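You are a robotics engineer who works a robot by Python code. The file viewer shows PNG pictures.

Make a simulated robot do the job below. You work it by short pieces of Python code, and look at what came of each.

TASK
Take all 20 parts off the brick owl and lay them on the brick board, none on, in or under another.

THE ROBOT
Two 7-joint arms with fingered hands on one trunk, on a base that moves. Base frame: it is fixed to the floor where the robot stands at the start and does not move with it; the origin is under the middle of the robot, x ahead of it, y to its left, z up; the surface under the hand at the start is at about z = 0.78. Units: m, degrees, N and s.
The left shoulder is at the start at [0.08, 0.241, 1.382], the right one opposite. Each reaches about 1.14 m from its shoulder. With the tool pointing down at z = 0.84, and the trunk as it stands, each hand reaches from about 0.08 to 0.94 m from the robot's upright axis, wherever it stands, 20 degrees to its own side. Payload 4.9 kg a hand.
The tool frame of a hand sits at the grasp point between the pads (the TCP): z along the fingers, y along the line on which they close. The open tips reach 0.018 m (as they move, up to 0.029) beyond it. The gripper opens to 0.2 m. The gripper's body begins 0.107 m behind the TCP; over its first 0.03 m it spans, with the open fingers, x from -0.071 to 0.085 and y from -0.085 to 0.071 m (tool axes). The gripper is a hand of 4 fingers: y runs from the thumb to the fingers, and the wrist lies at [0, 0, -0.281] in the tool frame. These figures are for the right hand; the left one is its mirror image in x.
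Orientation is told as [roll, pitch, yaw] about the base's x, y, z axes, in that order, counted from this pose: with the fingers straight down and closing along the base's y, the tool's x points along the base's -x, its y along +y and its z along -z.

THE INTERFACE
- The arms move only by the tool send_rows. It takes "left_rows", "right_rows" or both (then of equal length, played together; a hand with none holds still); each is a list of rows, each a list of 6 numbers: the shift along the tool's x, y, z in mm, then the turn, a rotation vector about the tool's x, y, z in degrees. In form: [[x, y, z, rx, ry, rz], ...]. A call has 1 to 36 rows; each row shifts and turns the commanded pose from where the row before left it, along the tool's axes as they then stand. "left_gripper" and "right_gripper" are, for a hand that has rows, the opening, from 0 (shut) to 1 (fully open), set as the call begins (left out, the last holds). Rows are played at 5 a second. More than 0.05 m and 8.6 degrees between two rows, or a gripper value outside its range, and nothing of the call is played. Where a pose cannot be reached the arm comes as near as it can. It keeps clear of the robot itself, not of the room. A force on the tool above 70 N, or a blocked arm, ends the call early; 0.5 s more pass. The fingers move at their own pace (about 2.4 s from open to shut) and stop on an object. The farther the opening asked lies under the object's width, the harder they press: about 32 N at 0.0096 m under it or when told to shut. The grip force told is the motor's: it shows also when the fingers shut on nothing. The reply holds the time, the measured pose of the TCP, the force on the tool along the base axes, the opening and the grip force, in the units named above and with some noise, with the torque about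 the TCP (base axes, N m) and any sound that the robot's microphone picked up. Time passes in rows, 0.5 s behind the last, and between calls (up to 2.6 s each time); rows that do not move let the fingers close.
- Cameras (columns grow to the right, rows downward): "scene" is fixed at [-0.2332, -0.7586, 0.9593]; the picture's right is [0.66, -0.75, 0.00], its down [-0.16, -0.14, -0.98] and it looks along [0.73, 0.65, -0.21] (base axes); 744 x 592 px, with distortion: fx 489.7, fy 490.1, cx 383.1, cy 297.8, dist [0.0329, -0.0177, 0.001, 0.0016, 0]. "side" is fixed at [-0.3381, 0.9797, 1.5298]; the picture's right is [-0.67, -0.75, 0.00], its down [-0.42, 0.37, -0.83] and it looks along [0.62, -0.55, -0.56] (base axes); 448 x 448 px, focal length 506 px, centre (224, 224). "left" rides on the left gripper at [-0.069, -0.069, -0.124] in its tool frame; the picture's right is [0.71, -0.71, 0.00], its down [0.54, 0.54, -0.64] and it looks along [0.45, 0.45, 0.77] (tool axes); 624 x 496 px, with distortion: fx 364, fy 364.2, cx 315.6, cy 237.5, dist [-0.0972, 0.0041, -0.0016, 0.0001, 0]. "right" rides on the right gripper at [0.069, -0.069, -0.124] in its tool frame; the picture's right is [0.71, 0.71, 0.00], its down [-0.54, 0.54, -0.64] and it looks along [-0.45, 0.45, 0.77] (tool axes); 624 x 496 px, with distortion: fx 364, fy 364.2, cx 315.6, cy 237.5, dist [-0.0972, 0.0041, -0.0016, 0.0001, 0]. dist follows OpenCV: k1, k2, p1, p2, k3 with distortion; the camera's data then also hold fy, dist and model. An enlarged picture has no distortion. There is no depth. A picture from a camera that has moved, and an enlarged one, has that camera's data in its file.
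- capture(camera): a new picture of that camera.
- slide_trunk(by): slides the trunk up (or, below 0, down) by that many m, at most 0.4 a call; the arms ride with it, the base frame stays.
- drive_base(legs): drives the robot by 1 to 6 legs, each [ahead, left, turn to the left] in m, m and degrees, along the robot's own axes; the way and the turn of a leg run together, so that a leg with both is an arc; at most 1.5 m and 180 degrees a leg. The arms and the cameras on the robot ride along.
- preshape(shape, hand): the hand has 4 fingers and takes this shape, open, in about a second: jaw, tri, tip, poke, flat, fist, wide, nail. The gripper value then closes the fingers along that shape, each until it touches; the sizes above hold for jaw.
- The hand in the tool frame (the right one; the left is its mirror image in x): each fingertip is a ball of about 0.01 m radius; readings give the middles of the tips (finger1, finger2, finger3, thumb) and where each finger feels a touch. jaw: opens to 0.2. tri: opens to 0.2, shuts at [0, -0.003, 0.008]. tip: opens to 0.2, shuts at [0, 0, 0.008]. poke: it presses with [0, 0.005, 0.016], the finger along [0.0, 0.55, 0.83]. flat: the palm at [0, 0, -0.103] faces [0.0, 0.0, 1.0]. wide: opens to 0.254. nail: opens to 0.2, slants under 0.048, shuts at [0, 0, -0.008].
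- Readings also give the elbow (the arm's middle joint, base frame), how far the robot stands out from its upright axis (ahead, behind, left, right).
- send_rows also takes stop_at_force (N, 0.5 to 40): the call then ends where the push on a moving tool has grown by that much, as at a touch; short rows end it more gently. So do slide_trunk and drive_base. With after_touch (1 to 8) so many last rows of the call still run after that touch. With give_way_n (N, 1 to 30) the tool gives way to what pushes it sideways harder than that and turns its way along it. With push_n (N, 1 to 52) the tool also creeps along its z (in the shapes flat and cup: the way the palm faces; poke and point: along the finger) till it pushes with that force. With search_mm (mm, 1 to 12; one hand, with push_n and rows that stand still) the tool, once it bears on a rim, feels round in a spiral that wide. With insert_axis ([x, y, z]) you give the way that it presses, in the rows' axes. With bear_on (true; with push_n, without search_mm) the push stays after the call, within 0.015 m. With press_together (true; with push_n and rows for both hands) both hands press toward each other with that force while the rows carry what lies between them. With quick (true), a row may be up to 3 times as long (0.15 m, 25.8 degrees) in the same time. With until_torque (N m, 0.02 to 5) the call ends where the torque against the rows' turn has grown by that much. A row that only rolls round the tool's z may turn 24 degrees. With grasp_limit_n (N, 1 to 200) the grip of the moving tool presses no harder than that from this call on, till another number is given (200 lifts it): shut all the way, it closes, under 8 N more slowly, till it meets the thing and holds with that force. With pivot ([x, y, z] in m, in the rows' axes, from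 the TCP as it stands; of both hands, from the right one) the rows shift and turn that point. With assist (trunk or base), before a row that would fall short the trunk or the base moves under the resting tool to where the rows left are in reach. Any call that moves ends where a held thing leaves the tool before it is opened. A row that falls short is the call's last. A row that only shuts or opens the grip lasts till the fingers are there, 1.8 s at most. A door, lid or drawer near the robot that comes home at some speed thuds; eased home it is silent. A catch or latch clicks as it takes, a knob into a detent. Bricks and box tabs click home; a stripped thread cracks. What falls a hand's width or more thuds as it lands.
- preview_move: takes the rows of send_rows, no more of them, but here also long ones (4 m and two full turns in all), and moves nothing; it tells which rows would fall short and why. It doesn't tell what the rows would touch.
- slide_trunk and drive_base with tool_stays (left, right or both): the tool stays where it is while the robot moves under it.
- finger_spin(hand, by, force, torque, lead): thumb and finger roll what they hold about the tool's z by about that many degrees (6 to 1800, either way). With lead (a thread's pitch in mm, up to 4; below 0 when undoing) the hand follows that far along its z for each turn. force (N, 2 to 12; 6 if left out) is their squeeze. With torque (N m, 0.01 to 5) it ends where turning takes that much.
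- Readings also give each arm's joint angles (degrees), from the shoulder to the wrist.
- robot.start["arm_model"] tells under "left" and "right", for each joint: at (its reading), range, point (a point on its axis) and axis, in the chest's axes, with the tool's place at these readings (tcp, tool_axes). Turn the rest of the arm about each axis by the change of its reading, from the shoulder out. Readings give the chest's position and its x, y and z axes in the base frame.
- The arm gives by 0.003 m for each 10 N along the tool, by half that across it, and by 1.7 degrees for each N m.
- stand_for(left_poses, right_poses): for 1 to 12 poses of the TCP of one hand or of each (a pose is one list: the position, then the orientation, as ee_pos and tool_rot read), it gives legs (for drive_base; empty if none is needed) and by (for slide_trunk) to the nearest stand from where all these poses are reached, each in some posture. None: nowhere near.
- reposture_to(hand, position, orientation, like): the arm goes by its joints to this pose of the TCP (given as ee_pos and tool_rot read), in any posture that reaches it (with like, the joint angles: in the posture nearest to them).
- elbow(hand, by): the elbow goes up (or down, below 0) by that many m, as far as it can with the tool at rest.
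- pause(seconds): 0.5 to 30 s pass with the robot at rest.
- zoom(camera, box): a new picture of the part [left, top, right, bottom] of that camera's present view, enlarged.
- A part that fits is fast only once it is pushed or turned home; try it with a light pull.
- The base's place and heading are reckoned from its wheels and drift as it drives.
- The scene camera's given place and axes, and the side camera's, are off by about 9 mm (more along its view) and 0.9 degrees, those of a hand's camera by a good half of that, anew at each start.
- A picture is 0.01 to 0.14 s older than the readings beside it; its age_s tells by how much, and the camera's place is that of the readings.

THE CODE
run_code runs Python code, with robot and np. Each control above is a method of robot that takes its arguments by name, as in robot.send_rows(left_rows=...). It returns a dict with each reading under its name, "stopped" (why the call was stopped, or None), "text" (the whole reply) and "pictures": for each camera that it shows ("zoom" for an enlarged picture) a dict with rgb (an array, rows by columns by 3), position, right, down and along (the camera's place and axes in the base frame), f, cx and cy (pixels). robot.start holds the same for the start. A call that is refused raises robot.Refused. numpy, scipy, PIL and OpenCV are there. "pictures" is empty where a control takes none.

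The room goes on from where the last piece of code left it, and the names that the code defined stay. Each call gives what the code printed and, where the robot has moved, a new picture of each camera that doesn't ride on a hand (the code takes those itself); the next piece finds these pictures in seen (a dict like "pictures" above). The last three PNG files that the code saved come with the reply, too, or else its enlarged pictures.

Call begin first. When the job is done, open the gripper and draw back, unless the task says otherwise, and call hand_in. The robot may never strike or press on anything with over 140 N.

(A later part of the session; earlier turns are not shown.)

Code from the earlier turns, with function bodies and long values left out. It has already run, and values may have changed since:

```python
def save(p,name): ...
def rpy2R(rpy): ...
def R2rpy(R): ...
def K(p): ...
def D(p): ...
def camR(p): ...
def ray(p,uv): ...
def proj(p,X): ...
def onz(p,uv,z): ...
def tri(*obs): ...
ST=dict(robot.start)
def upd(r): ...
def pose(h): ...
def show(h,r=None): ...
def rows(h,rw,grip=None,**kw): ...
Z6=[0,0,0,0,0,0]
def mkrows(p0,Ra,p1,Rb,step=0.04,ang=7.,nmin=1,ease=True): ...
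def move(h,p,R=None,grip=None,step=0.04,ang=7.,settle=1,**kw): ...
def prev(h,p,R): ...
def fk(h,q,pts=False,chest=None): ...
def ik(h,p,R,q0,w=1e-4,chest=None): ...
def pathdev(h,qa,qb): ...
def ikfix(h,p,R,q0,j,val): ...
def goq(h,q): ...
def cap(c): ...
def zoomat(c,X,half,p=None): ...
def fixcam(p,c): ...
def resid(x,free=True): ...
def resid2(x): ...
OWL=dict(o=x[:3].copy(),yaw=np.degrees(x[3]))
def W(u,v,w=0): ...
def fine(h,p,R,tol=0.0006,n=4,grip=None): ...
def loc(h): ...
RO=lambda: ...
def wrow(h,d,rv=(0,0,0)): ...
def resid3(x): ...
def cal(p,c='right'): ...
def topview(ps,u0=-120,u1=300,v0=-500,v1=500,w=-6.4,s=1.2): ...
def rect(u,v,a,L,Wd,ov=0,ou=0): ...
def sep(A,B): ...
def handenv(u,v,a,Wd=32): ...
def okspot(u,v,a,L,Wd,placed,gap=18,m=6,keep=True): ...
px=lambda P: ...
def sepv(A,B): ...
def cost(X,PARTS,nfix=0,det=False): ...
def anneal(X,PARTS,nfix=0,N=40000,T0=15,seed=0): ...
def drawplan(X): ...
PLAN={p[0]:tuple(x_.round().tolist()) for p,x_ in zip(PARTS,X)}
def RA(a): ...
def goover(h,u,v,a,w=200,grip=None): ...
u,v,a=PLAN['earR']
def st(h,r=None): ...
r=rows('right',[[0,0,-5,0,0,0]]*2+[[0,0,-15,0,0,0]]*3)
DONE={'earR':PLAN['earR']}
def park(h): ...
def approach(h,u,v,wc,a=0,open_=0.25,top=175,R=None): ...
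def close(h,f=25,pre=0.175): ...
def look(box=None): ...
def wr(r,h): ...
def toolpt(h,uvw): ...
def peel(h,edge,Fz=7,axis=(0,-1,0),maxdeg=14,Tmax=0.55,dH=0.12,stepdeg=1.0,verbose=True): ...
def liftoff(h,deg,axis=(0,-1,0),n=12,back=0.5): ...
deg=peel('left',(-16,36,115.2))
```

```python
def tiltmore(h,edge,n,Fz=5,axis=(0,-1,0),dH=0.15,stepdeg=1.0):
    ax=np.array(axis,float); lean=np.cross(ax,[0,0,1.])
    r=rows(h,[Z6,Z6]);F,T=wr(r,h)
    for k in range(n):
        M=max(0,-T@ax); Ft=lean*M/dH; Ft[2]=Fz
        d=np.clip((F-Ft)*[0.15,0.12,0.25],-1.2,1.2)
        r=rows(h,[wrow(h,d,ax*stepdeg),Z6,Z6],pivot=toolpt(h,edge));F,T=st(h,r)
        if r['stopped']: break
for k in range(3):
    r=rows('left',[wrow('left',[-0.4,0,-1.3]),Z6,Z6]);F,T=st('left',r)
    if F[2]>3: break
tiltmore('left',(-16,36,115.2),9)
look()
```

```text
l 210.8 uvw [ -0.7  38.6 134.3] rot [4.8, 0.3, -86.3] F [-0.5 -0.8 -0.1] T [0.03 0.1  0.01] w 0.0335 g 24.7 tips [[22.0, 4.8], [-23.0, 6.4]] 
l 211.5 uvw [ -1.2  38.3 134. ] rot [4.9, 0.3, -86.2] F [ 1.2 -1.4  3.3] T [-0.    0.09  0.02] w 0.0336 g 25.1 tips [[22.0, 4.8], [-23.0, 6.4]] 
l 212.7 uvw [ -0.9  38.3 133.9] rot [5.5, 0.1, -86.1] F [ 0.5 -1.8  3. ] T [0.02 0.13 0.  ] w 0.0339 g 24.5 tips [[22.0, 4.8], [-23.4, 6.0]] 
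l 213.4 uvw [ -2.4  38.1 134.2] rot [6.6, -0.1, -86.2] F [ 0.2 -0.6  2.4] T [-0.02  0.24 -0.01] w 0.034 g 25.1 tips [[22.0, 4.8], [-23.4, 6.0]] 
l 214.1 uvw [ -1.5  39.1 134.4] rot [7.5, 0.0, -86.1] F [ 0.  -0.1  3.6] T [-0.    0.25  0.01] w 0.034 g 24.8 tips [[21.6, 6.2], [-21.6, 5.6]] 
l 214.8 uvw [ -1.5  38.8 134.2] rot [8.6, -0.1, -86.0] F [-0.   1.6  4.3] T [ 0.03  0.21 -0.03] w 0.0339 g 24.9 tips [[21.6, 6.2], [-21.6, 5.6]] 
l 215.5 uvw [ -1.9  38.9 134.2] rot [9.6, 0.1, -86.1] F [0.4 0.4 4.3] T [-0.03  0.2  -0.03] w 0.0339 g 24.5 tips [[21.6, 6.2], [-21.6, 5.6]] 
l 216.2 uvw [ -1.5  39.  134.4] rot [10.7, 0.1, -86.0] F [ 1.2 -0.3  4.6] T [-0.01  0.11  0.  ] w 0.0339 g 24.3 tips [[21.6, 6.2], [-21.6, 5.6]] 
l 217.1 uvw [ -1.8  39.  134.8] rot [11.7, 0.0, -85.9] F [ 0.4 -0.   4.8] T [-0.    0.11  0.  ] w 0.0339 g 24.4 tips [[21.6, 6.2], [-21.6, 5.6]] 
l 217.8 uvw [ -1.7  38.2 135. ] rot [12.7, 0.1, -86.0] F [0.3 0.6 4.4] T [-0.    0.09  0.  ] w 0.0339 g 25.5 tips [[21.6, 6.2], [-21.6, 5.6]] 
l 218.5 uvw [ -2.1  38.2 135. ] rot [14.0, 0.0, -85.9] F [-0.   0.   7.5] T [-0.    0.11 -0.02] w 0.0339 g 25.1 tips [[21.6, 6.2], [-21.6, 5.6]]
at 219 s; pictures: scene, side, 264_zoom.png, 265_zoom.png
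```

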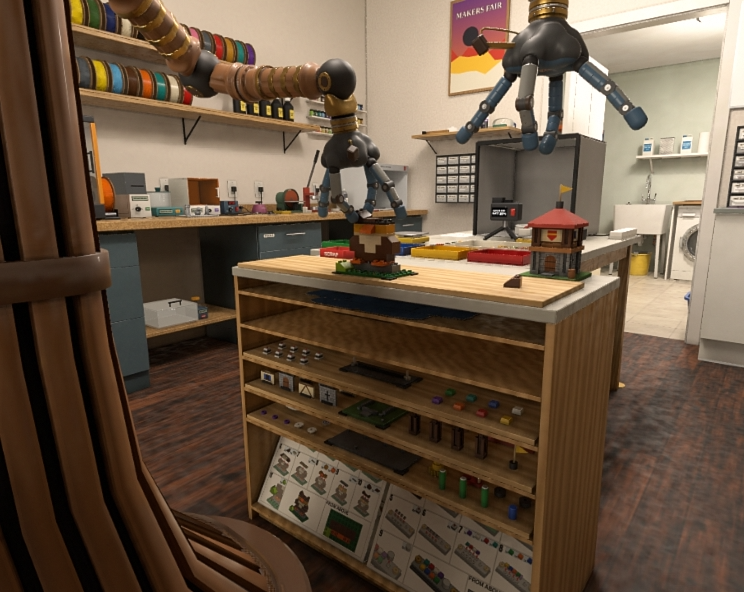

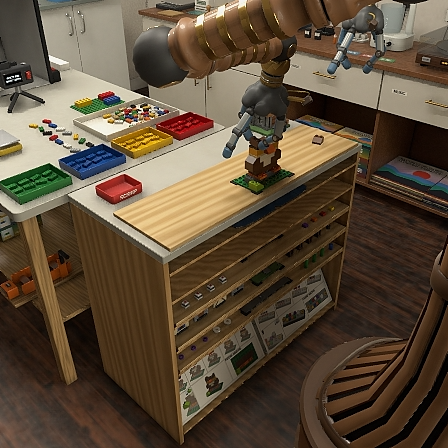

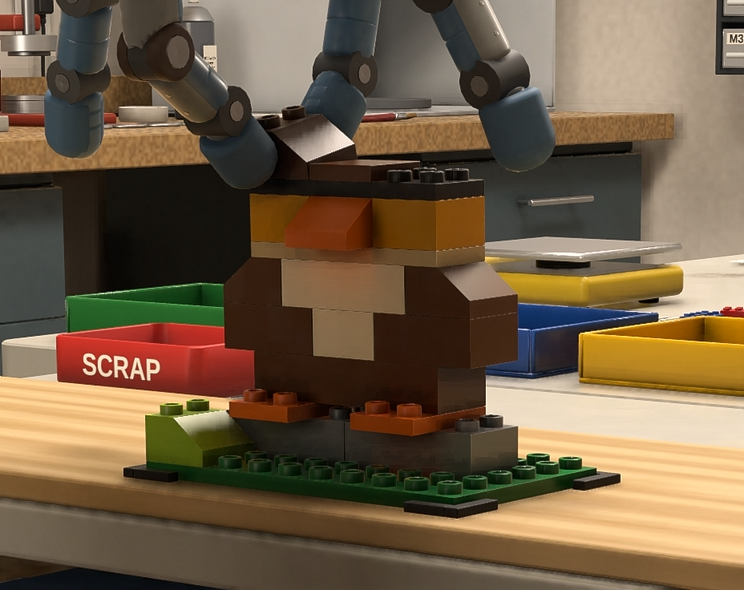

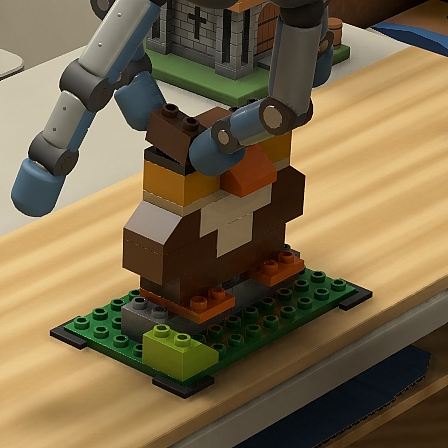

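```python
def liftoff(h,deg,axis=(0,-1,0),wbot=None,n=6,half=16,verbose=False):
    ax=np.array(axis,float); lean=np.cross(ax,[0,0,1.])
    r=rows(h,[Z6,Z6]);F,T=wr(r,h)
    for k in range(8):
        if F[2]<2.0: break
        r=rows(h,[wrow(h,[F[0]*0.1,F[1]*0.1,np.clip(F[2]*0.3,0.6,1.5)]),Z6,Z6]);F,T=st(h,r) if verbose else wr(r,h)
    p,R=pose(h); piv=list(R.T@RO().inv().apply(-lean*half*0.6/1000)+[0,0,0.015])
    for k in range(int(round((deg-3)/2))):
        r=rows(h,[wrow(h,[F[0]*0.1,F[1]*0.1,np.clip(F[2]*0.25,-0.6,0.6)],-ax*2),Z6,Z6],pivot=piv);F,T=st(h,r) if verbose or 'heard' in r['text'] else wr(r,h)
        if F[2]<-1.7 or r['stopped']: st(h,r);print('CAUGHT1'); return False
    for k in range(n):
        r=rows(h,[wrow(h,[0,0,1.5]),Z6,Z6]);F,T=st(h,r) if verbose or 'heard' in r['text'] else wr(r,h)
        if F[2]<-1.0:
            r=rows(h,[Z6]*5);F,T=wr(r,h)
        if F[2]<-1.0 or r['stopped']: st(h,r);print('CAUGHT2'); return False
    st(h,r); return True
ok=liftoff('left',14,verbose=True)
look()
```

```text
l 219.7 uvw [ -2.4  38.5 133.9] rot [14.0, 0.0, -85.9] F [-1.6  0.3  3.9] T [-0.    0.08 -0.02] w 0.0337 g 25.0 tips [[21.6, 6.2], [-21.6, 5.6]] 
l 220.4 uvw [ -2.4  38.6 134.2] rot [14.0, 0.0, -85.9] F [ 0.1 -1.2  2.7] T [-0.02  0.03 -0.04] w 0.0337 g 25.0 tips [[21.6, 6.2], [-22.6, 6.0]] 
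l 221.1 uvw [ -2.5  37.3 134.8] rot [14.0, 0.0, -85.9] F [-1.  -0.3  0.7] T [-0.01  0.1   0.01] w 0.0335 g 25.1 tips [[22.2, 4.5], [-22.1, 7.0]] 
l 221.8 uvw [ -2.3  37.  135.1] rot [12.1, -0.1, -86.0] F [ 0.5  0.3 -0.5] T [-0.   -0.02 -0.01] w 0.0335 g 24.8 tips [[20.6, 5.9], [-22.1, 7.0]] 
l 222.5 uvw [ -0.6  37.4 135.4] rot [9.8, 0.1, -86.1] F [ 0.5 -0.8 -1.7] T [-0.02  0.01  0.02] w 0.0335 g 25.2 tips [[20.6, 5.9], [-22.1, 7.0]] 
l 222.5 uvw [ -0.6  37.4 135.4] rot [9.8, 0.1, -86.1] F [ 0.5 -0.8 -1.7] T [-0.02  0.01  0.02] w 0.0335 g 25.2 tips [[20.6, 5.9], [-22.1, 7.0]] 
CAUGHT1
at 223 s; pictures: scene, side, 273_zoom.png, 274_zoom.png
```

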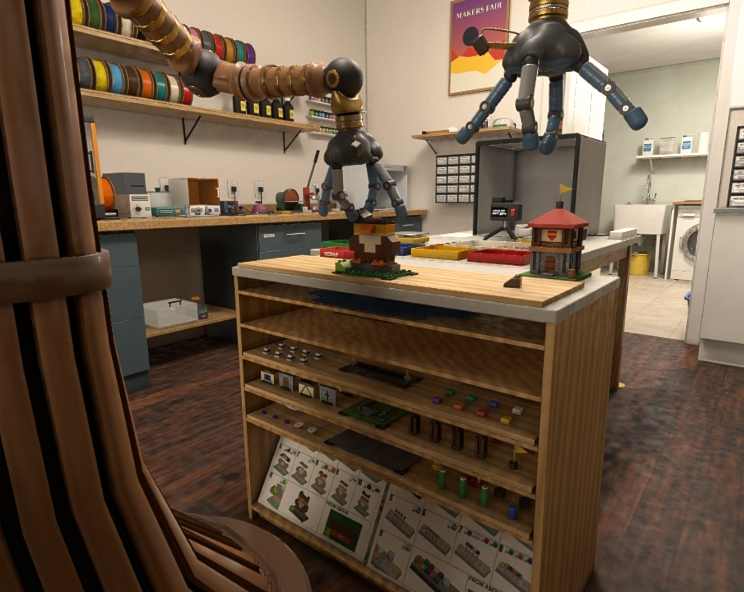

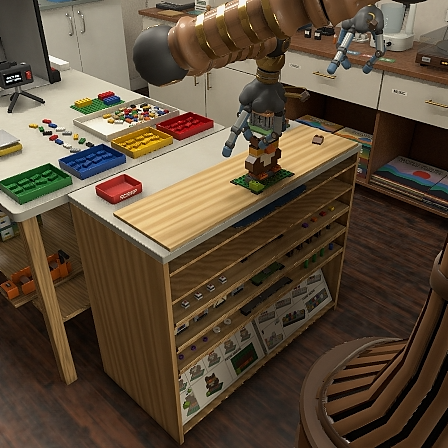

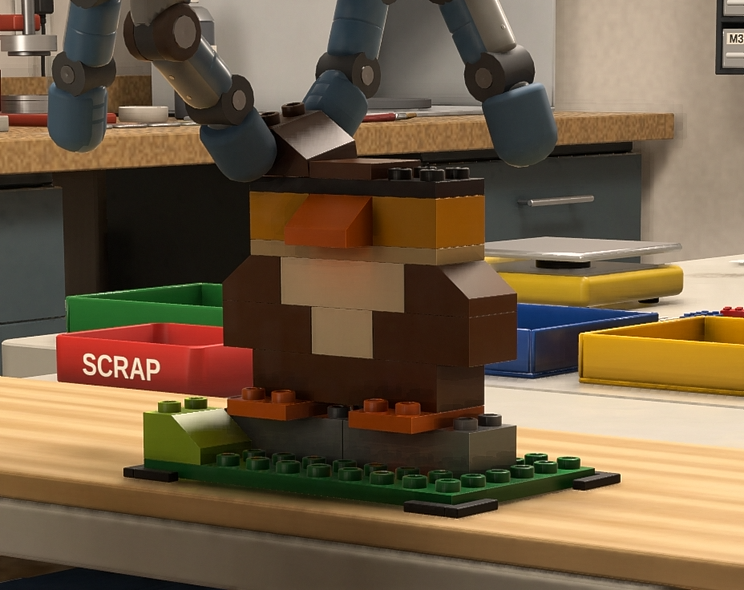

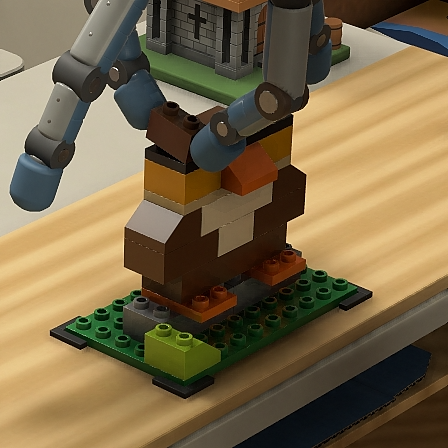

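```python
for k in range(3):
    r=rows('left',[wrow('left',[0,0,-1.3]),Z6,Z6]);F,T=st('left',r)
    if F[2]>2.5: break
tiltmore('left',(-16,36,115.2),8,Fz=4,stepdeg=2)
look()
```

```text
l 223.2 uvw [ -2.4  38.2 135.1] rot [9.8, 0.1, -86.1] F [-0.1 -0.1 -0.7] T [0.   0.01 0.  ] w 0.0334 g 24.8 tips [[20.6, 5.9], [-22.1, 7.0]] 
l 223.9 uvw [ -2.2  38.1 134.9] rot [9.8, 0.1, -86.1] F [-0.7  0.8  1.4] T [-0.02  0.03 -0.01] w 0.0334 g 25.2 tips [[20.6, 5.9], [-22.1, 7.0]] 
l 224.7 uvw [ -1.4  38.8 134.5] rot [9.8, 0.1, -86.1] F [-1.6  1.   3.5] T [ 0.04  0.05 -0.04] w 0.0336 g 24.7 tips [[20.6, 5.9], [-22.1, 7.0]] 
l 225.9 uvw [ -2.5  36.9 134.6] rot [11.8, -0.2, -86.1] F [-0.2 -0.4  2.6] T [-0.01  0.06  0.01] w 0.0334 g 25.2 tips [[20.6, 5.9], [-22.1, 7.0]] 
l 226.6 uvw [ -4.   37.6 134.6] rot [13.8, -0.1, -86.3] F [ 0.3 -0.1  3.8] T [0.02 0.08 0.  ] w 0.0334 g 25.1 tips [[21.9, 4.5], [-22.1, 7.0]] 
l 227.3 uvw [ -3.9  38.4 135.9] rot [15.6, -0.1, -86.1] F [-1.1  0.2  4.5] T [-0.04  0.05  0.01] w 0.0334 g 24.9 tips [[21.9, 4.5], [-22.1, 7.0]] 
l 228.1 uvw [ -4.3  37.6 135.1] rot [17.7, 0.2, -86.2] F [-2.  -1.3  2.5] T [-0.04  0.07 -0.02] w 0.0326 g 24.3 tips [[22.2, 6.1], [-22.4, 5.6]] 
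l 228.9 uvw [ -4.7  37.5 134.9] rot [19.6, 0.0, -86.3] F [-1.1 -0.3  1.8] T [0.01 0.1  0.  ] w 0.033 g 25.0 tips [[22.6, 6.7], [-22.4, 5.6]] 
l 229.7 uvw [ -6.5  37.6 135.1] rot [21.7, 0.0, -86.3] F [-1.1 -0.6  3. ] T [ 0.03  0.1  -0.01] w 0.0333 g 25.5 tips [[22.6, 6.7], [-21.2, 6.1]] 
l 230.3 uvw [ -6.5  38.2 134.9] rot [23.8, -0.1, -86.3] F [-0.9  0.8  4. ] T [ 0.01  0.03 -0.04] w 0.034 g 24.9 tips [[22.6, 6.7], [-21.8, 5.1]] 
l 231.0 uvw [ -8.4  38.2 135.6] rot [25.7, -0.2, -86.4] F [-0.4  0.4  4.9] T [0.03 0.07 0.05] w 0.034 g 24.8 tips [[22.6, 6.7], [-21.8, 5.1]]
at 231 s; pictures: scene, side, 288_zoom.png, 289_zoom.png
```

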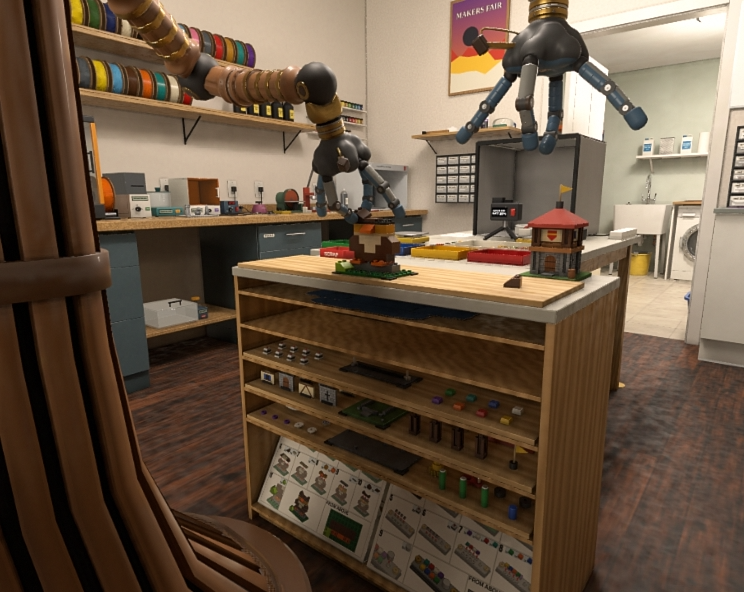

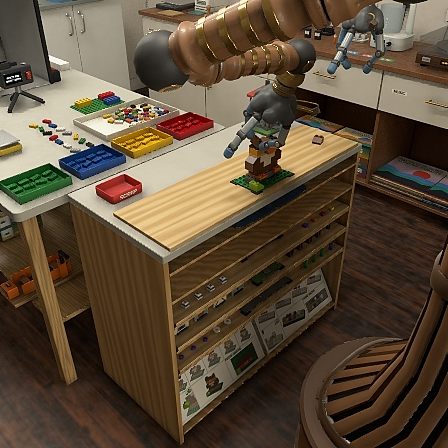

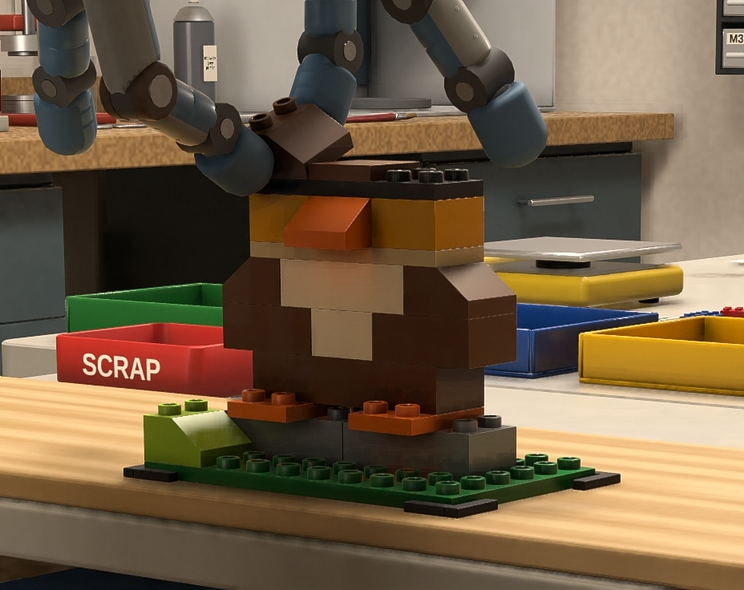

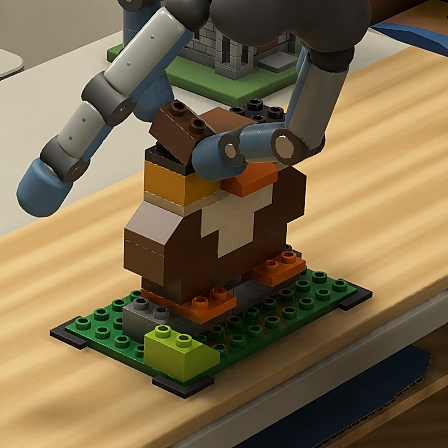

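```python
def liftoff(h,n=10,lean=(-1,0,0),k_=0.25,verbose=False):
    r=rows(h,[Z6,Z6]);F,T=wr(r,h);free=0
    for k in range(n+8):
        d=np.array([0,0,1.4])+np.array(lean)*1.4*k_+np.array([F[0]*0.1,F[1]*0.1,0])
        r=rows(h,[wrow(h,d),Z6,Z6]);F,T=st(h,r) if verbose or 'heard' in r['text'] else wr(r,h)
        if F[2]<-0.9:
            r=rows(h,[Z6]*5);F,T=wr(r,h)
        if F[2]<-0.9 or r['stopped']: st(h,r);print('CAUGHT'); return False
        free=free+1 if F[2]<1 else 0
        if free>=7: break
    st(h,r); return True
ok=liftoff('left',verbose=True)
look()
```

```text
l 232.2 uvw [ -8.6  38.3 135.9] rot [25.9, -0.1, -86.3] F [ 0.4 -0.6  2.4] T [ 0.01 -0.01 -0.03] w 0.034 g 24.4 tips [[22.6, 6.7], [-22.2, 6.1]] 
l 232.9 uvw [ -7.9  37.9 137.4] rot [25.6, 0.0, -86.3] F [ 0.3 -0.2 -0.4] T [0.   0.01 0.02] w 0.0337 g 24.7 tips [[22.6, 6.7], [-22.2, 6.1]] 
l 233.6 uvw [ -8.9  37.3 138.4] rot [25.6, 0.0, -86.3] F [-0.2  0.3 -0.5] T [ 0.01 -0.   -0.01] w 0.0337 g 24.6 tips [[22.6, 6.7], [-22.2, 6.1]] 
l 234.4 uvw [ -8.2  37.1 140. ] rot [25.6, 0.0, -86.3] F [0.2 0.  0. ] T [-0.03 -0.02  0.  ] w 0.0338 g 25.5 tips [[20.8, 4.8], [-22.7, 6.3]] 
l 235.2 uvw [ -9.3  37.7 142.9] rot [25.6, 0.0, -86.3] F [-0.1 -0.2  0.2] T [0.02 0.02 0.  ] w 0.0338 g 24.8 tips [[20.8, 4.8], [-22.7, 6.3]] 
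l 235.9 uvw [ -9.5  38.3 142.1] rot [25.6, -0.1, -86.3] F [-0.1 -0.2 -0.1] T [ 0.02 -0.    0.  ] w 0.034 g 25.0 tips [[21.8, 5.9], [-22.7, 6.3]] 
l 236.6 uvw [ -9.5  37.6 144.8] rot [25.6, -0.1, -86.3] F [-0.1  0.1  0. ] T [0.03 0.03 0.03] w 0.0342 g 24.5 tips [[21.8, 5.9], [-22.7, 6.3]] 
l 237.3 uvw [-11.3  37.6 145.8] rot [25.6, -0.1, -86.3] F [-0.2  0.5  0. ] T [ 0.01 -0.   -0.01] w 0.0342 g 24.6 tips [[21.8, 5.9], [-22.7, 6.3]] 
l 237.3 uvw [-11.3  37.6 145.8] rot [25.6, -0.1, -86.3] F [-0.2  0.5  0. ] T [ 0.01 -0.   -0.01] w 0.0342 g 24.6 tips [[21.8, 5.9], [-22.7, 6.3]]
at 237 s; pictures: scene, side, 300_zoom.png, 301_zoom.png
```

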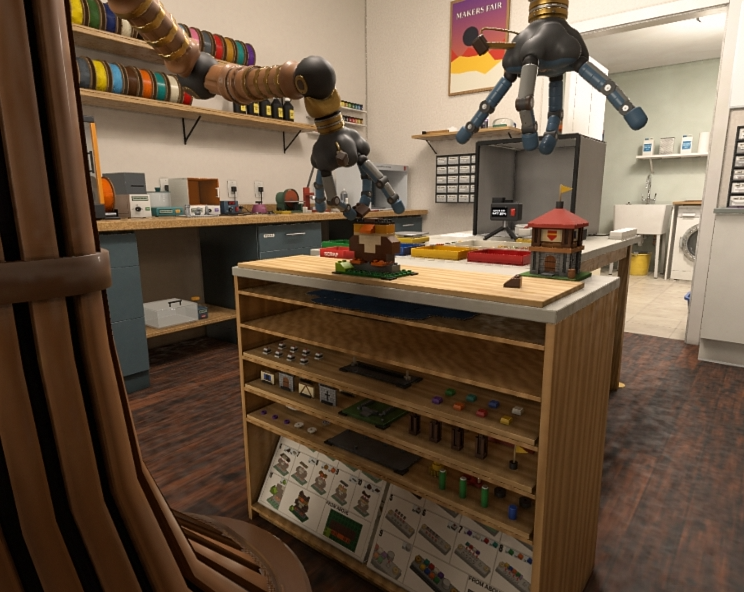

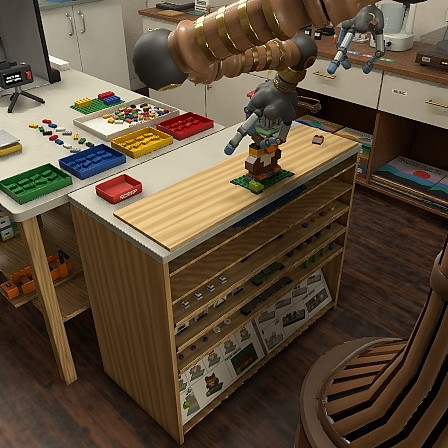

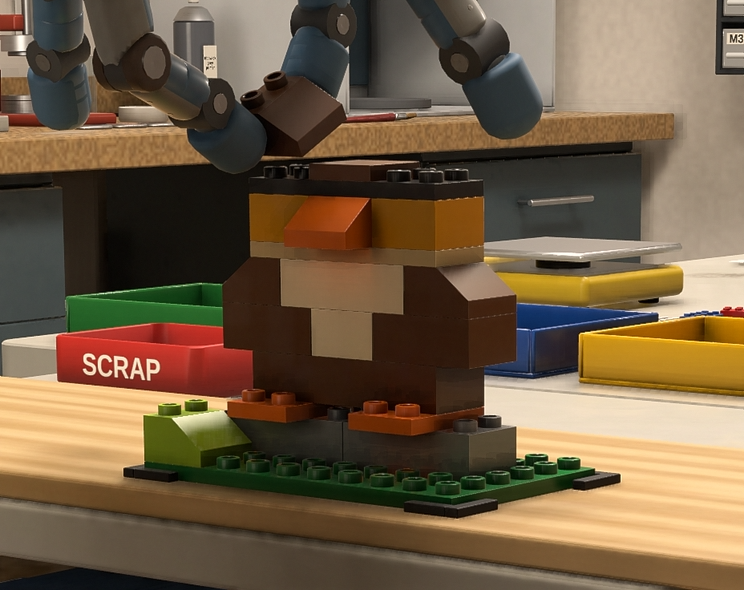

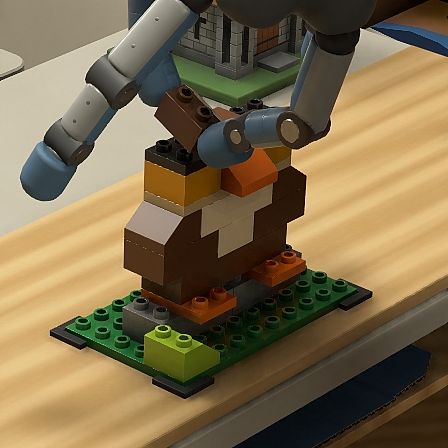

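```python
def place(h,name,off=(0,0),open_=0.22,wstart=32,pics=True,top=195,Rrel=None):
    "off: part centre from the TCP along tool x, y (mm)"
    u,v,a=PLAN[name];R=RA(a)
    if Rrel is not None: R=R@Rrel
    d=RO().apply(RA(a)@np.array([off[0],off[1],0.]));u-=d[0];v-=d[1]
    l=loc(h)
    r=move(h,W(l[0],l[1],max(top,l[2]+10)),None,step=0.025,settle=0)
    if r['stopped']: st(h,r);return
    t=prev(h,W(u,v,top),R).split('\n')[0]
    if 'every row' not in t: print(t);return
    r=move(h,W(u,v,top),R,settle=0,step=0.035,ang=6)
    if r['stopped']: st(h,r);return
    r=move(h,W(u,v,wstart+15),R,step=0.03,settle=2)
    if r['stopped']: st(h,r);return
    r=move(h,W(u,v,wstart),R,step=0.008,settle=1,stop_at_force=4)
    if r['stopped']: st(h,r);return
    r=rows(h,[wrow(h,[0,0,-2.0])]*16,stop_at_force=2);st(h,r)
    if loc(h)[2]>wstart-5: print('early touch');return
    r=rows(h,[Z6]*2,grip=open_)
    if 'heard' in r['text']: st(h,r)
    r=rows(h,[wrow(h,[0,0,5])]*2+[wrow(h,[0,0,18])]*3+[Z6]);st(h,r)
    DONE[name]=PLAN[name]
    if pics: zoomat(h,W(*PLAN[name][:2],5),170)
    move(h,W(u,v,top),R,settle=0)
place('left','earL',off=(-6,0))
```

```text
l 246.2 uvw [ 63.2 195.9  10.9] rot [0.2, -0.1, -71.4] F [0.2 0.2 0.1] T [ 0.01 -0.    0.02] w 0.0335 g 25.4 tips [[22.5, 5.6], [-22.5, 6.1]] ['stopped in row 13 (left hand): the force on the tool changed by as much as was asked; the commanded pose now l']
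l 249.2 uvw [ 62.9 197.8  74.9] rot [0.3, -0.1, -71.4] F [ 0.5 -0.1  0.4] T [0.   0.01 0.  ] w 0.0441 g 0.0 tips [[30.8, 7.1], [-31.8, 8.0]]
at 251 s; pictures: scene, side, 312_zoom.png
```

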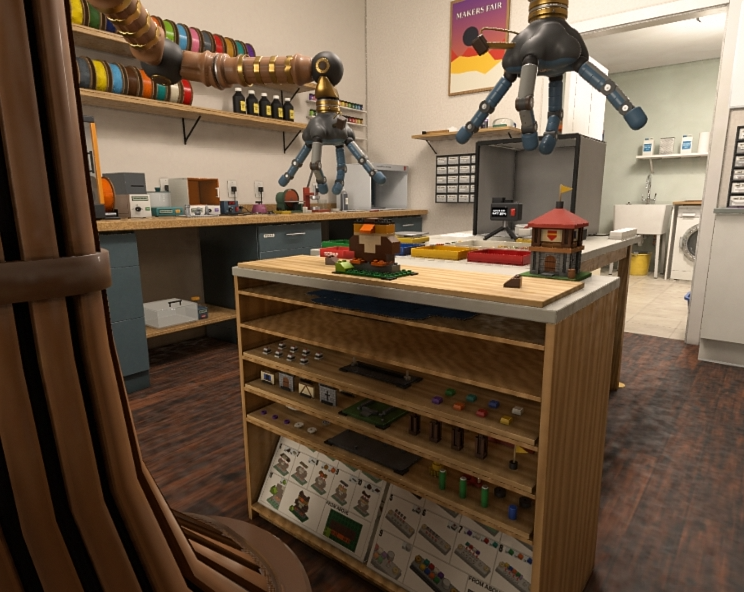

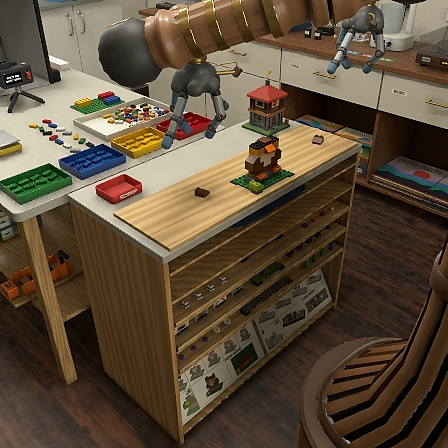

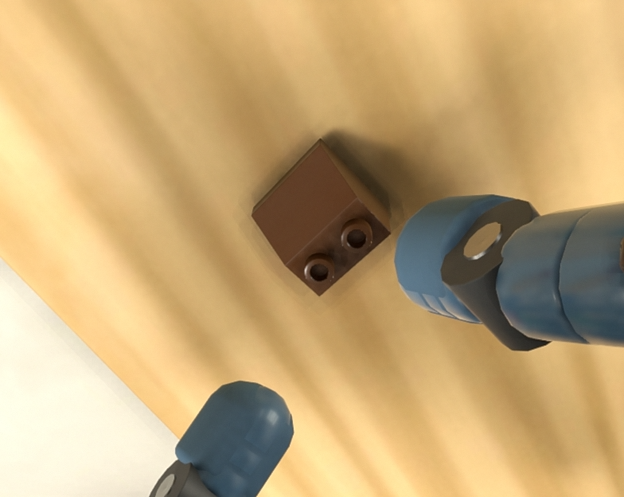

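```python
park('left')
if approach('right',0.5,-0.5,119.2): close('right')
robot.zoom(camera='scene',box=[335,195,415,258]);robot.zoom(camera='side',box=[228,115,303,190]); z=zoomat('right',W(0,0,118),110)
```

```text
r 263.7 uvw [  0.2   2.  125.9] rot [-0.1, 0.2, -86.2] F [-0.1 -0.1 -0.1] T [ 0.01  0.03 -0.04] w 0.049 g 0.0 tips [[35.6, 8.1], [-35.2, 7.6]] 
r 266.2 uvw [  0.4   2.  126.1] rot [-0.1, 0.2, -86.3] F [ 0.5 -0.1  0.4] T [0.01 0.05 0.02] w 0.0349 g 8.2 tips [[22.1, 6.6], [-25.3, 6.7]] 
r 267.3 uvw [  2.    1.  131.4] rot [-0.1, 0.0, -86.1] F [1.8 0.3 5.2] T [-0.01  0.02 -0.15] w 0.0333 g 25.4 tips [[15.9, 2.8], [-17.6, 2.8]] ['heard: pop']
   touch [None, [0.0037, 0.0133, 0.0129], None, [-0.0027, -0.0179, 0.0135]]
at 267 s; pictures: scene, side, 327_zoom.png, 328_zoom.png, 330_zoom.png
```

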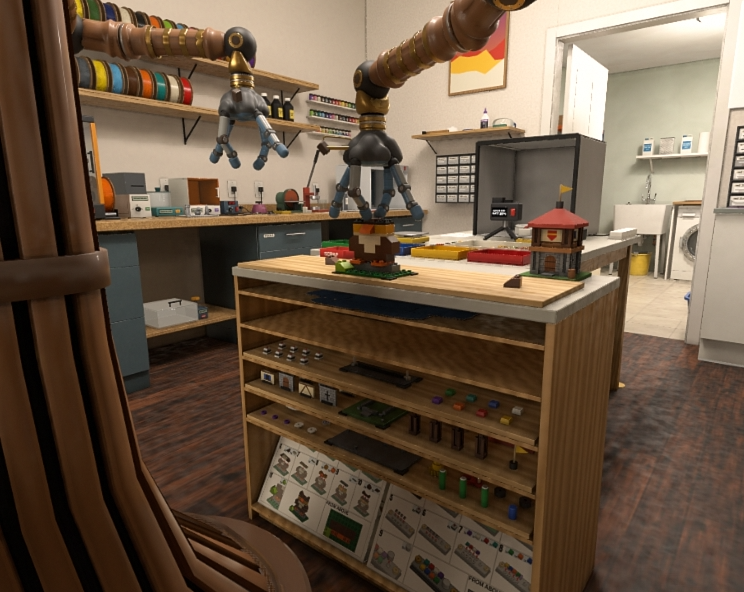

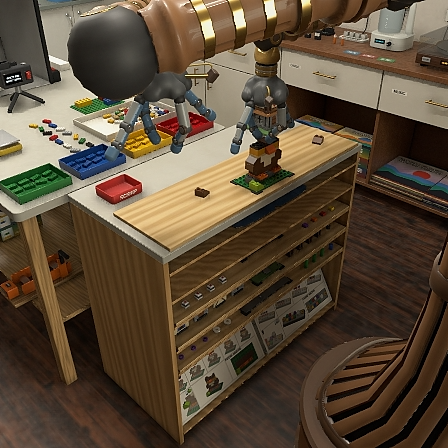

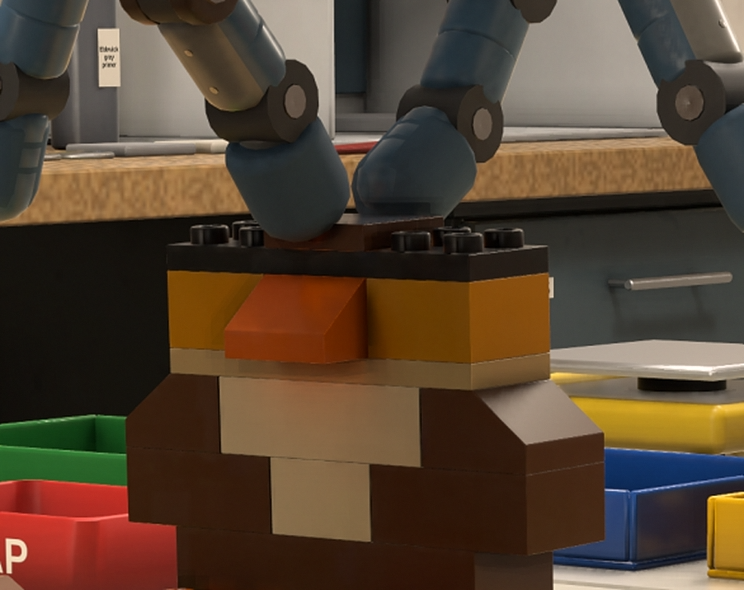

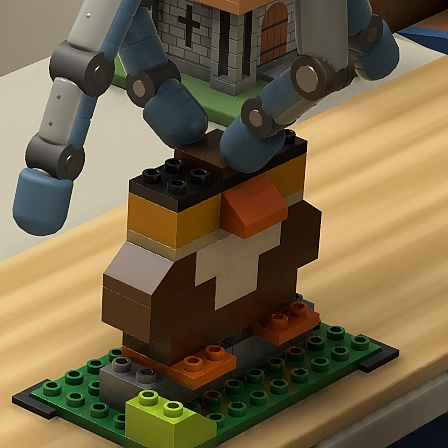

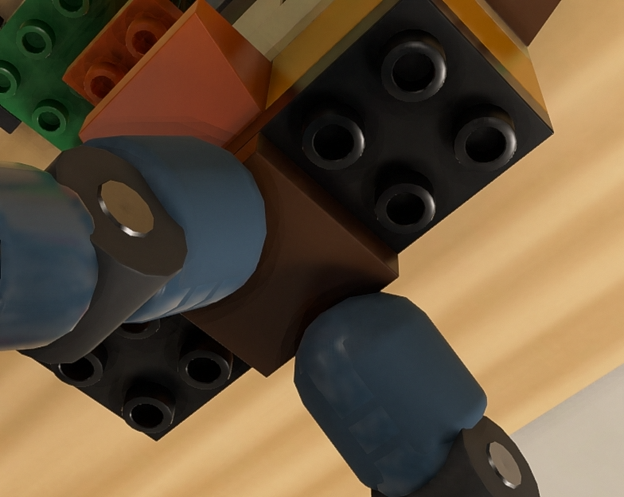

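```python
r=rows('right',[Z6],grip=0.25);st('right',r)
r=rows('right',[wrow('right',[0,0,10])]*3+[Z6]*2);st('right',r)
OWL['o'][2]=0.797
robot.zoom(camera='scene',box=[335,195,415,258]);robot.zoom(camera='side',box=[228,115,303,190]); z=zoomat('right',W(0,0,118),90)
```

```text
r 269.0 uvw [  2.2   0.6 131.1] rot [-0.2, 0.0, -86.1] F [ 0.4 -0.1  0.9] T [-0.03  0.    0.02] w 0.0504 g 0.2 tips [[35.3, 7.7], [-34.7, 7.4]] 
r 270.1 uvw [  1.7   0.6 157.2] rot [-0.2, 0.0, -86.1] F [ 0.  -0.3  0.5] T [-0.02 -0.02  0.02] w 0.05 g 0.1 tips [[35.3, 7.7], [-34.7, 7.4]]
at 270 s; pictures: scene, side, 334_zoom.png, 335_zoom.png, 337_zoom.png
```

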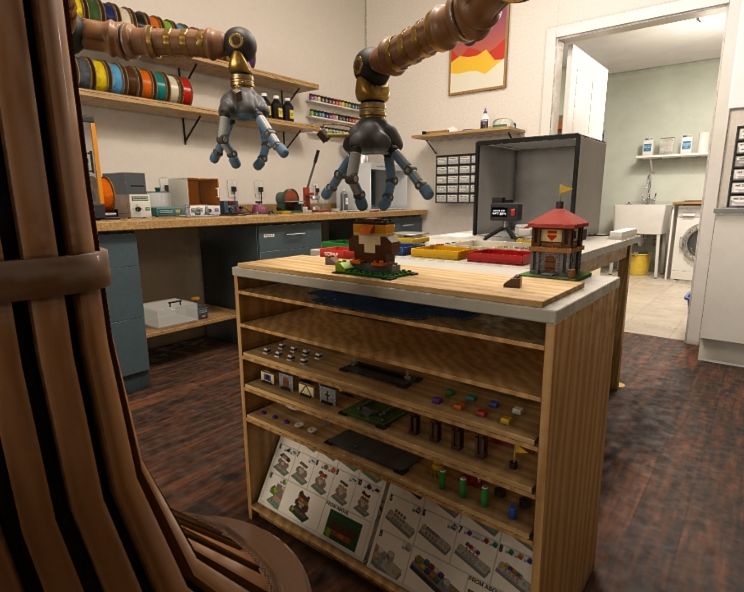

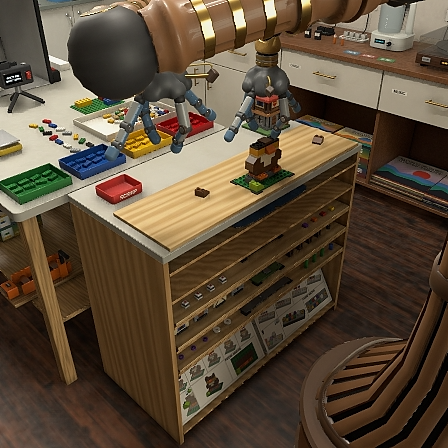

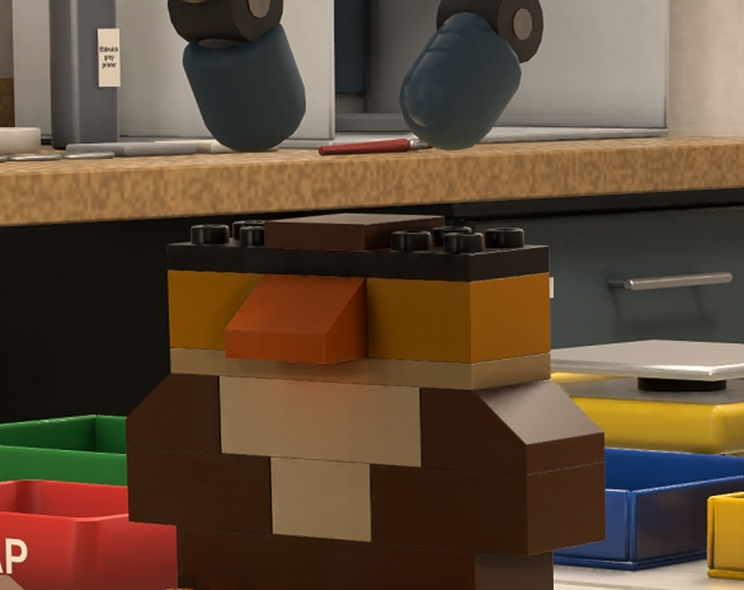

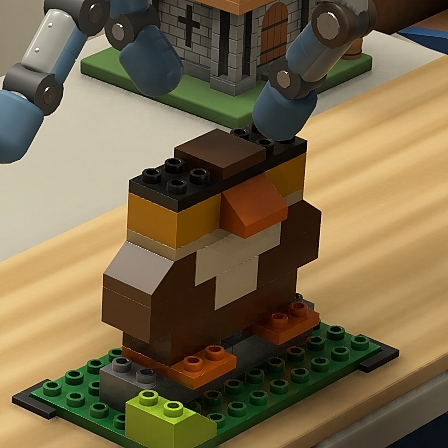

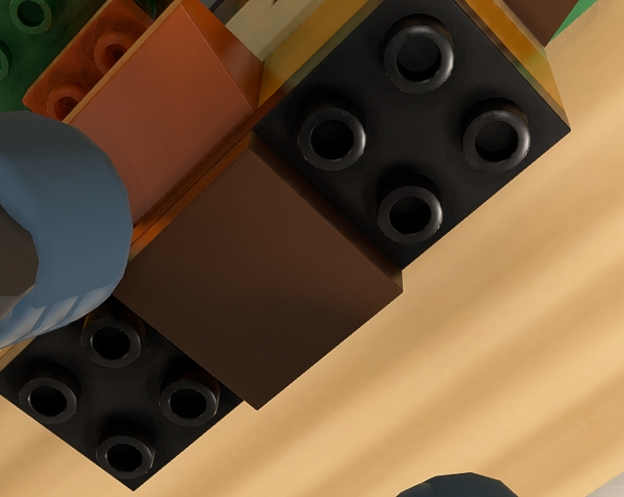

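```python
def close(h,f=25,pre=0.19,stages=(8,16)):
    rows(h,[Z6],grip=pre)
    for g in list(stages)+[f]:
        r=rows(h,[Z6]*3,grip=0.0,grasp_limit_n=g);F,T=st(h,r)
        t=r.get(h+'_touch');p,R=pose(h)
        if t: print('   touch uvw',[(RO().apply(p+R@np.array(q)-OWL['o'])*1000).round(1).tolist() for q in t if q is not None])
        if F[2]>4.5: print('pushed up');break
if approach('right',0.5,-0.5,116.6,top=160): close('right',22)
robot.zoom(camera='scene',box=[335,195,415,258]);robot.zoom(camera='side',box=[228,115,303,190]); z=zoomat('right',W(0,0,118),110)
```

```text
r 275.1 uvw [  0.2  -0.6 124.8] rot [0.0, 0.0, -86.4] F [-0.1 -0.5 -0.3] T [ 0.02 -0.01  0.02] w 0.05 g 0.0 tips [[35.3, 7.7], [-34.7, 7.4]] 
r 277.7 uvw [  0.2  -0.6 124.6] rot [0.0, 0.0, -86.4] F [-0.3  0.  -0.1] T [-0.   -0.01 -0.01] w 0.0273 g 8.3 tips [[22.9, 8.0], [-24.3, 8.2]] 
   touch uvw [[14.6, -0.6, 116.2], [-16.0, -0.4, 116.7]]
r 278.5 uvw [  0.3  -0.7 124.5] rot [0.0, 0.0, -86.4] F [-0. -0.  0.] T [-0.02  0.01  0.  ] w 0.0265 g 16.1 tips [[21.7, 8.0], [-22.7, 7.3]] 
   touch uvw [[15.8, -0.3, 116.2], [-15.9, -1.2, 116.4]]
r 279.2 uvw [  0.3  -0.7 124.4] rot [-0.1, 0.0, -86.4] F [-0.1 -0.1  0.1] T [0.01 0.03 0.  ] w 0.0265 g 22.5 tips [[21.7, 8.0], [-23.0, 7.7]] 
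   touch uvw [[16.6, -0.9, 116.9], [-15.6, -0.9, 116.1]]
at 279 s; pictures: scene, side, 348_zoom.png, 349_zoom.png, 351_zoom.png
```

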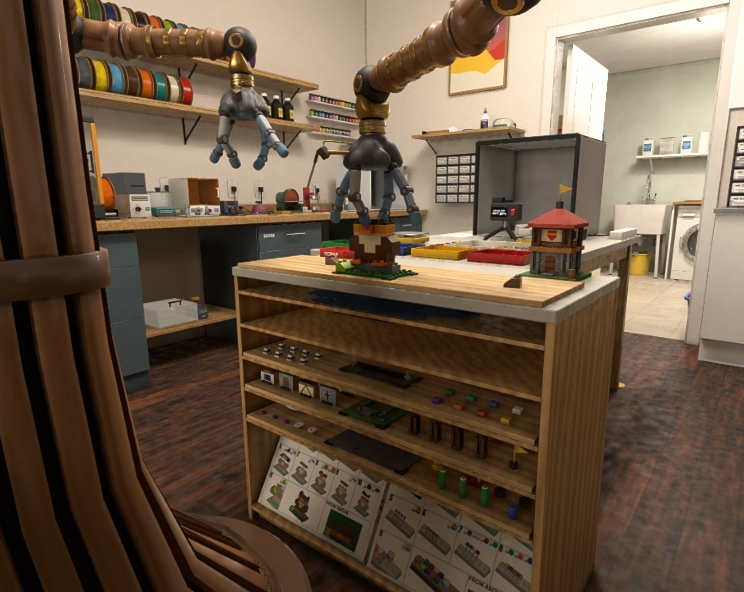

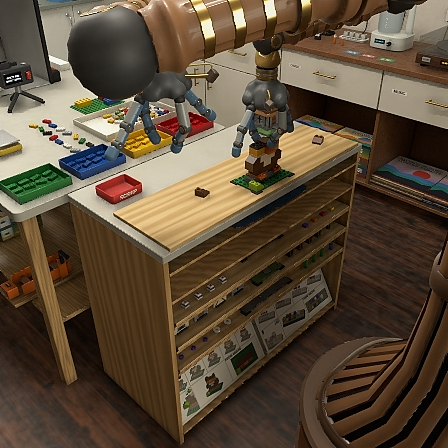

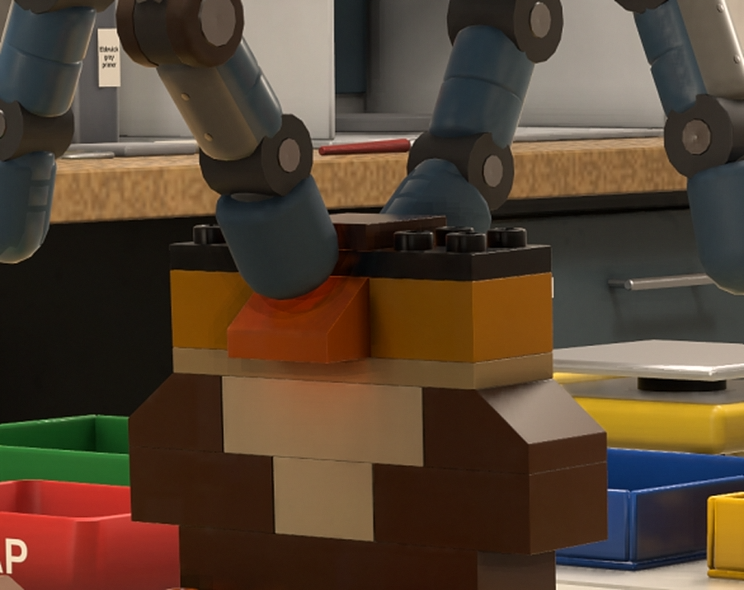

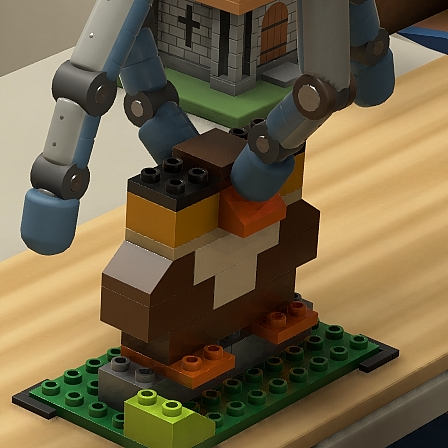

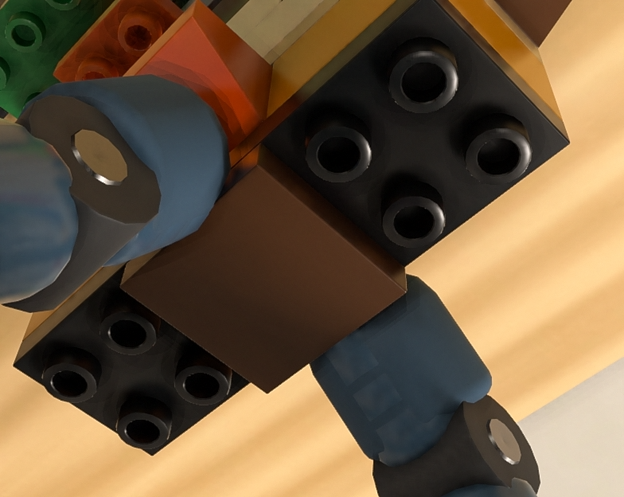

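```python
r=rows('right',[Z6],grip=0.22)
fine('right',W(0.3,-0.5,126.0),RA(0),tol=0.0005);st('right')
close('right',22)
if ST['right_contact_force'][2]<3:
    deg=peel('right',(16,0,115.2),Fz=5,axis=(0,1,0),maxdeg=12)
robot.zoom(camera='scene',box=[335,195,415,258]);robot.zoom(camera='side',box=[228,115,303,190]); z=zoomat('right',W(0,0,118),110)
```

```text
r 284.4 uvw [ -0.3  -0.7 126.5] rot [0.0, 0.1, -86.3] F [-0.5 -0.6  0.3] T [ 0.01 -0.01  0.02] w 0.0459 g 0.1 tips [[31.2, 8.2], [-32.8, 8.3]] 
r 286.8 uvw [  0.   -1.4 126.9] rot [0.0, 0.1, -86.3] F [ 1.4 -0.1  1.2] T [-0.02  0.   -0.01] w 0.0348 g 8.0 tips [[22.1, 5.6], [-23.9, 5.7]] 
   touch uvw [[15.1, -1.4, 119.7], [-16.4, -1.1, 120.9]]
r 287.6 uvw [ -0.1  -1.4 126.8] rot [0.0, 0.1, -86.3] F [1.5 0.1 2. ] T [-0.   -0.02 -0.03] w 0.0342 g 16.0 tips [[21.8, 6.1], [-22.8, 6.0]] 
   touch uvw [[15.3, -1.3, 121.3], [-15.8, -1.1, 121.0]]
r 288.3 uvw [ -0.2  -1.4 126.7] rot [0.0, 0.1, -86.3] F [0.8 0.3 1.2] T [ 0.05 -0.03 -0.02] w 0.034 g 21.9 tips [[21.8, 6.1], [-22.8, 6.0]] 
   touch uvw [[15.9, -1.5, 121.1], [-16.1, -1.1, 120.4]]
r 290.2 uvw [  0.4   0.6 125.1] rot [0.0, 0.1, -86.3] F [ 1.1 -0.2  4.7] T [-0.01  0.01  0.02] w 0.0339 g 21.7 tips [[22.1, 5.1], [-22.8, 6.0]] 
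r 290.9 uvw [  0.7   0.8 125. ] rot [-0.7, 0.1, -86.2] F [ 1.  -1.   4.3] T [-0.04  0.02 -0.04] w 0.0343 g 22.2 tips [[22.1, 5.3], [-22.8, 6.0]] 
r 291.6 uvw [  1.5  -0.  125.6] rot [-1.8, -0.1, -86.1] F [-0.3 -1.2  4.8] T [-0.02 -0.03 -0.01] w 0.0338 g 22.2 tips [[20.6, 4.9], [-22.8, 6.0]] 
r 292.3 uvw [  1.7  -0.2 125.6] rot [-2.9, 0.0, -86.1] F [ 0.6 -0.2  4.6] T [-0.01 -0.08 -0.04] w 0.0338 g 21.9 tips [[20.6, 4.9], [-22.9, 6.5]] 
r 293.3 uvw [  2.   -0.4 125.5] rot [-3.8, 0.1, -86.0] F [0.4 0.9 4.9] T [-0.02 -0.08 -0.03] w 0.0337 g 22.2 tips [[20.6, 4.9], [-22.9, 6.5]] 
r 294.1 uvw [  1.   -1.  126.4] rot [-4.7, -0.2, -86.1] F [ 0.8 -0.   2.6] T [ 0.03 -0.16 -0.03] w 0.0338 g 22.3 tips [[20.6, 4.9], [-22.9, 6.5]] 
r 294.8 uvw [  1.1  -1.  126.2] rot [-5.4, 0.0, -86.2] F [1.2 0.3 2.9] T [-0.   -0.17  0.01] w 0.0338 g 21.6 tips [[20.6, 4.9], [-22.9, 6.5]] 
r 295.6 uvw [  1.4  -0.8 126. ] rot [-6.6, 0.2, -86.1] F [ 1.3 -0.8  3.4] T [ 0.02 -0.16 -0.01] w 0.0339 g 22.3 tips [[20.6, 4.9], [-22.9, 6.5]] 
r 296.3 uvw [  3.1  -0.1 124.4] rot [-7.5, -0.1, -86.1] F [ 0.6 -1.9  4. ] T [-0.01 -0.17 -0.01] w 0.0339 g 21.8 tips [[20.6, 4.9], [-22.9, 6.5]] 
r 297.0 uvw [  3.1  -0.2 124.2] rot [-8.5, 0.2, -86.1] F [ 2.3 -0.8  4.1] T [-0.   -0.18  0.  ] w 0.0339 g 21.8 tips [[20.6, 4.9], [-22.9, 6.5]] ['heard: click']
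r 297.7 uvw [  2.9  -0.3 124.3] rot [-9.6, -0.2, -86.1] F [2.1 0.  3.6] T [-0.03 -0.23 -0.01] w 0.0339 g 22.3 tips [[20.6, 4.9], [-22.9, 6.5]] 
r 298.4 uvw [  3.1  -0.2 124.1] rot [-10.8, 0.0, -86.0] F [ 1.  -0.5  2.9] T [ 0.01 -0.16  0.03] w 0.0341 g 21.7 tips [[20.6, 4.9], [-22.5, 5.6]] ['heard: pop']
at 298 s; pictures: scene, side, 376_zoom.png, 377_zoom.png, 379_zoom.png
```

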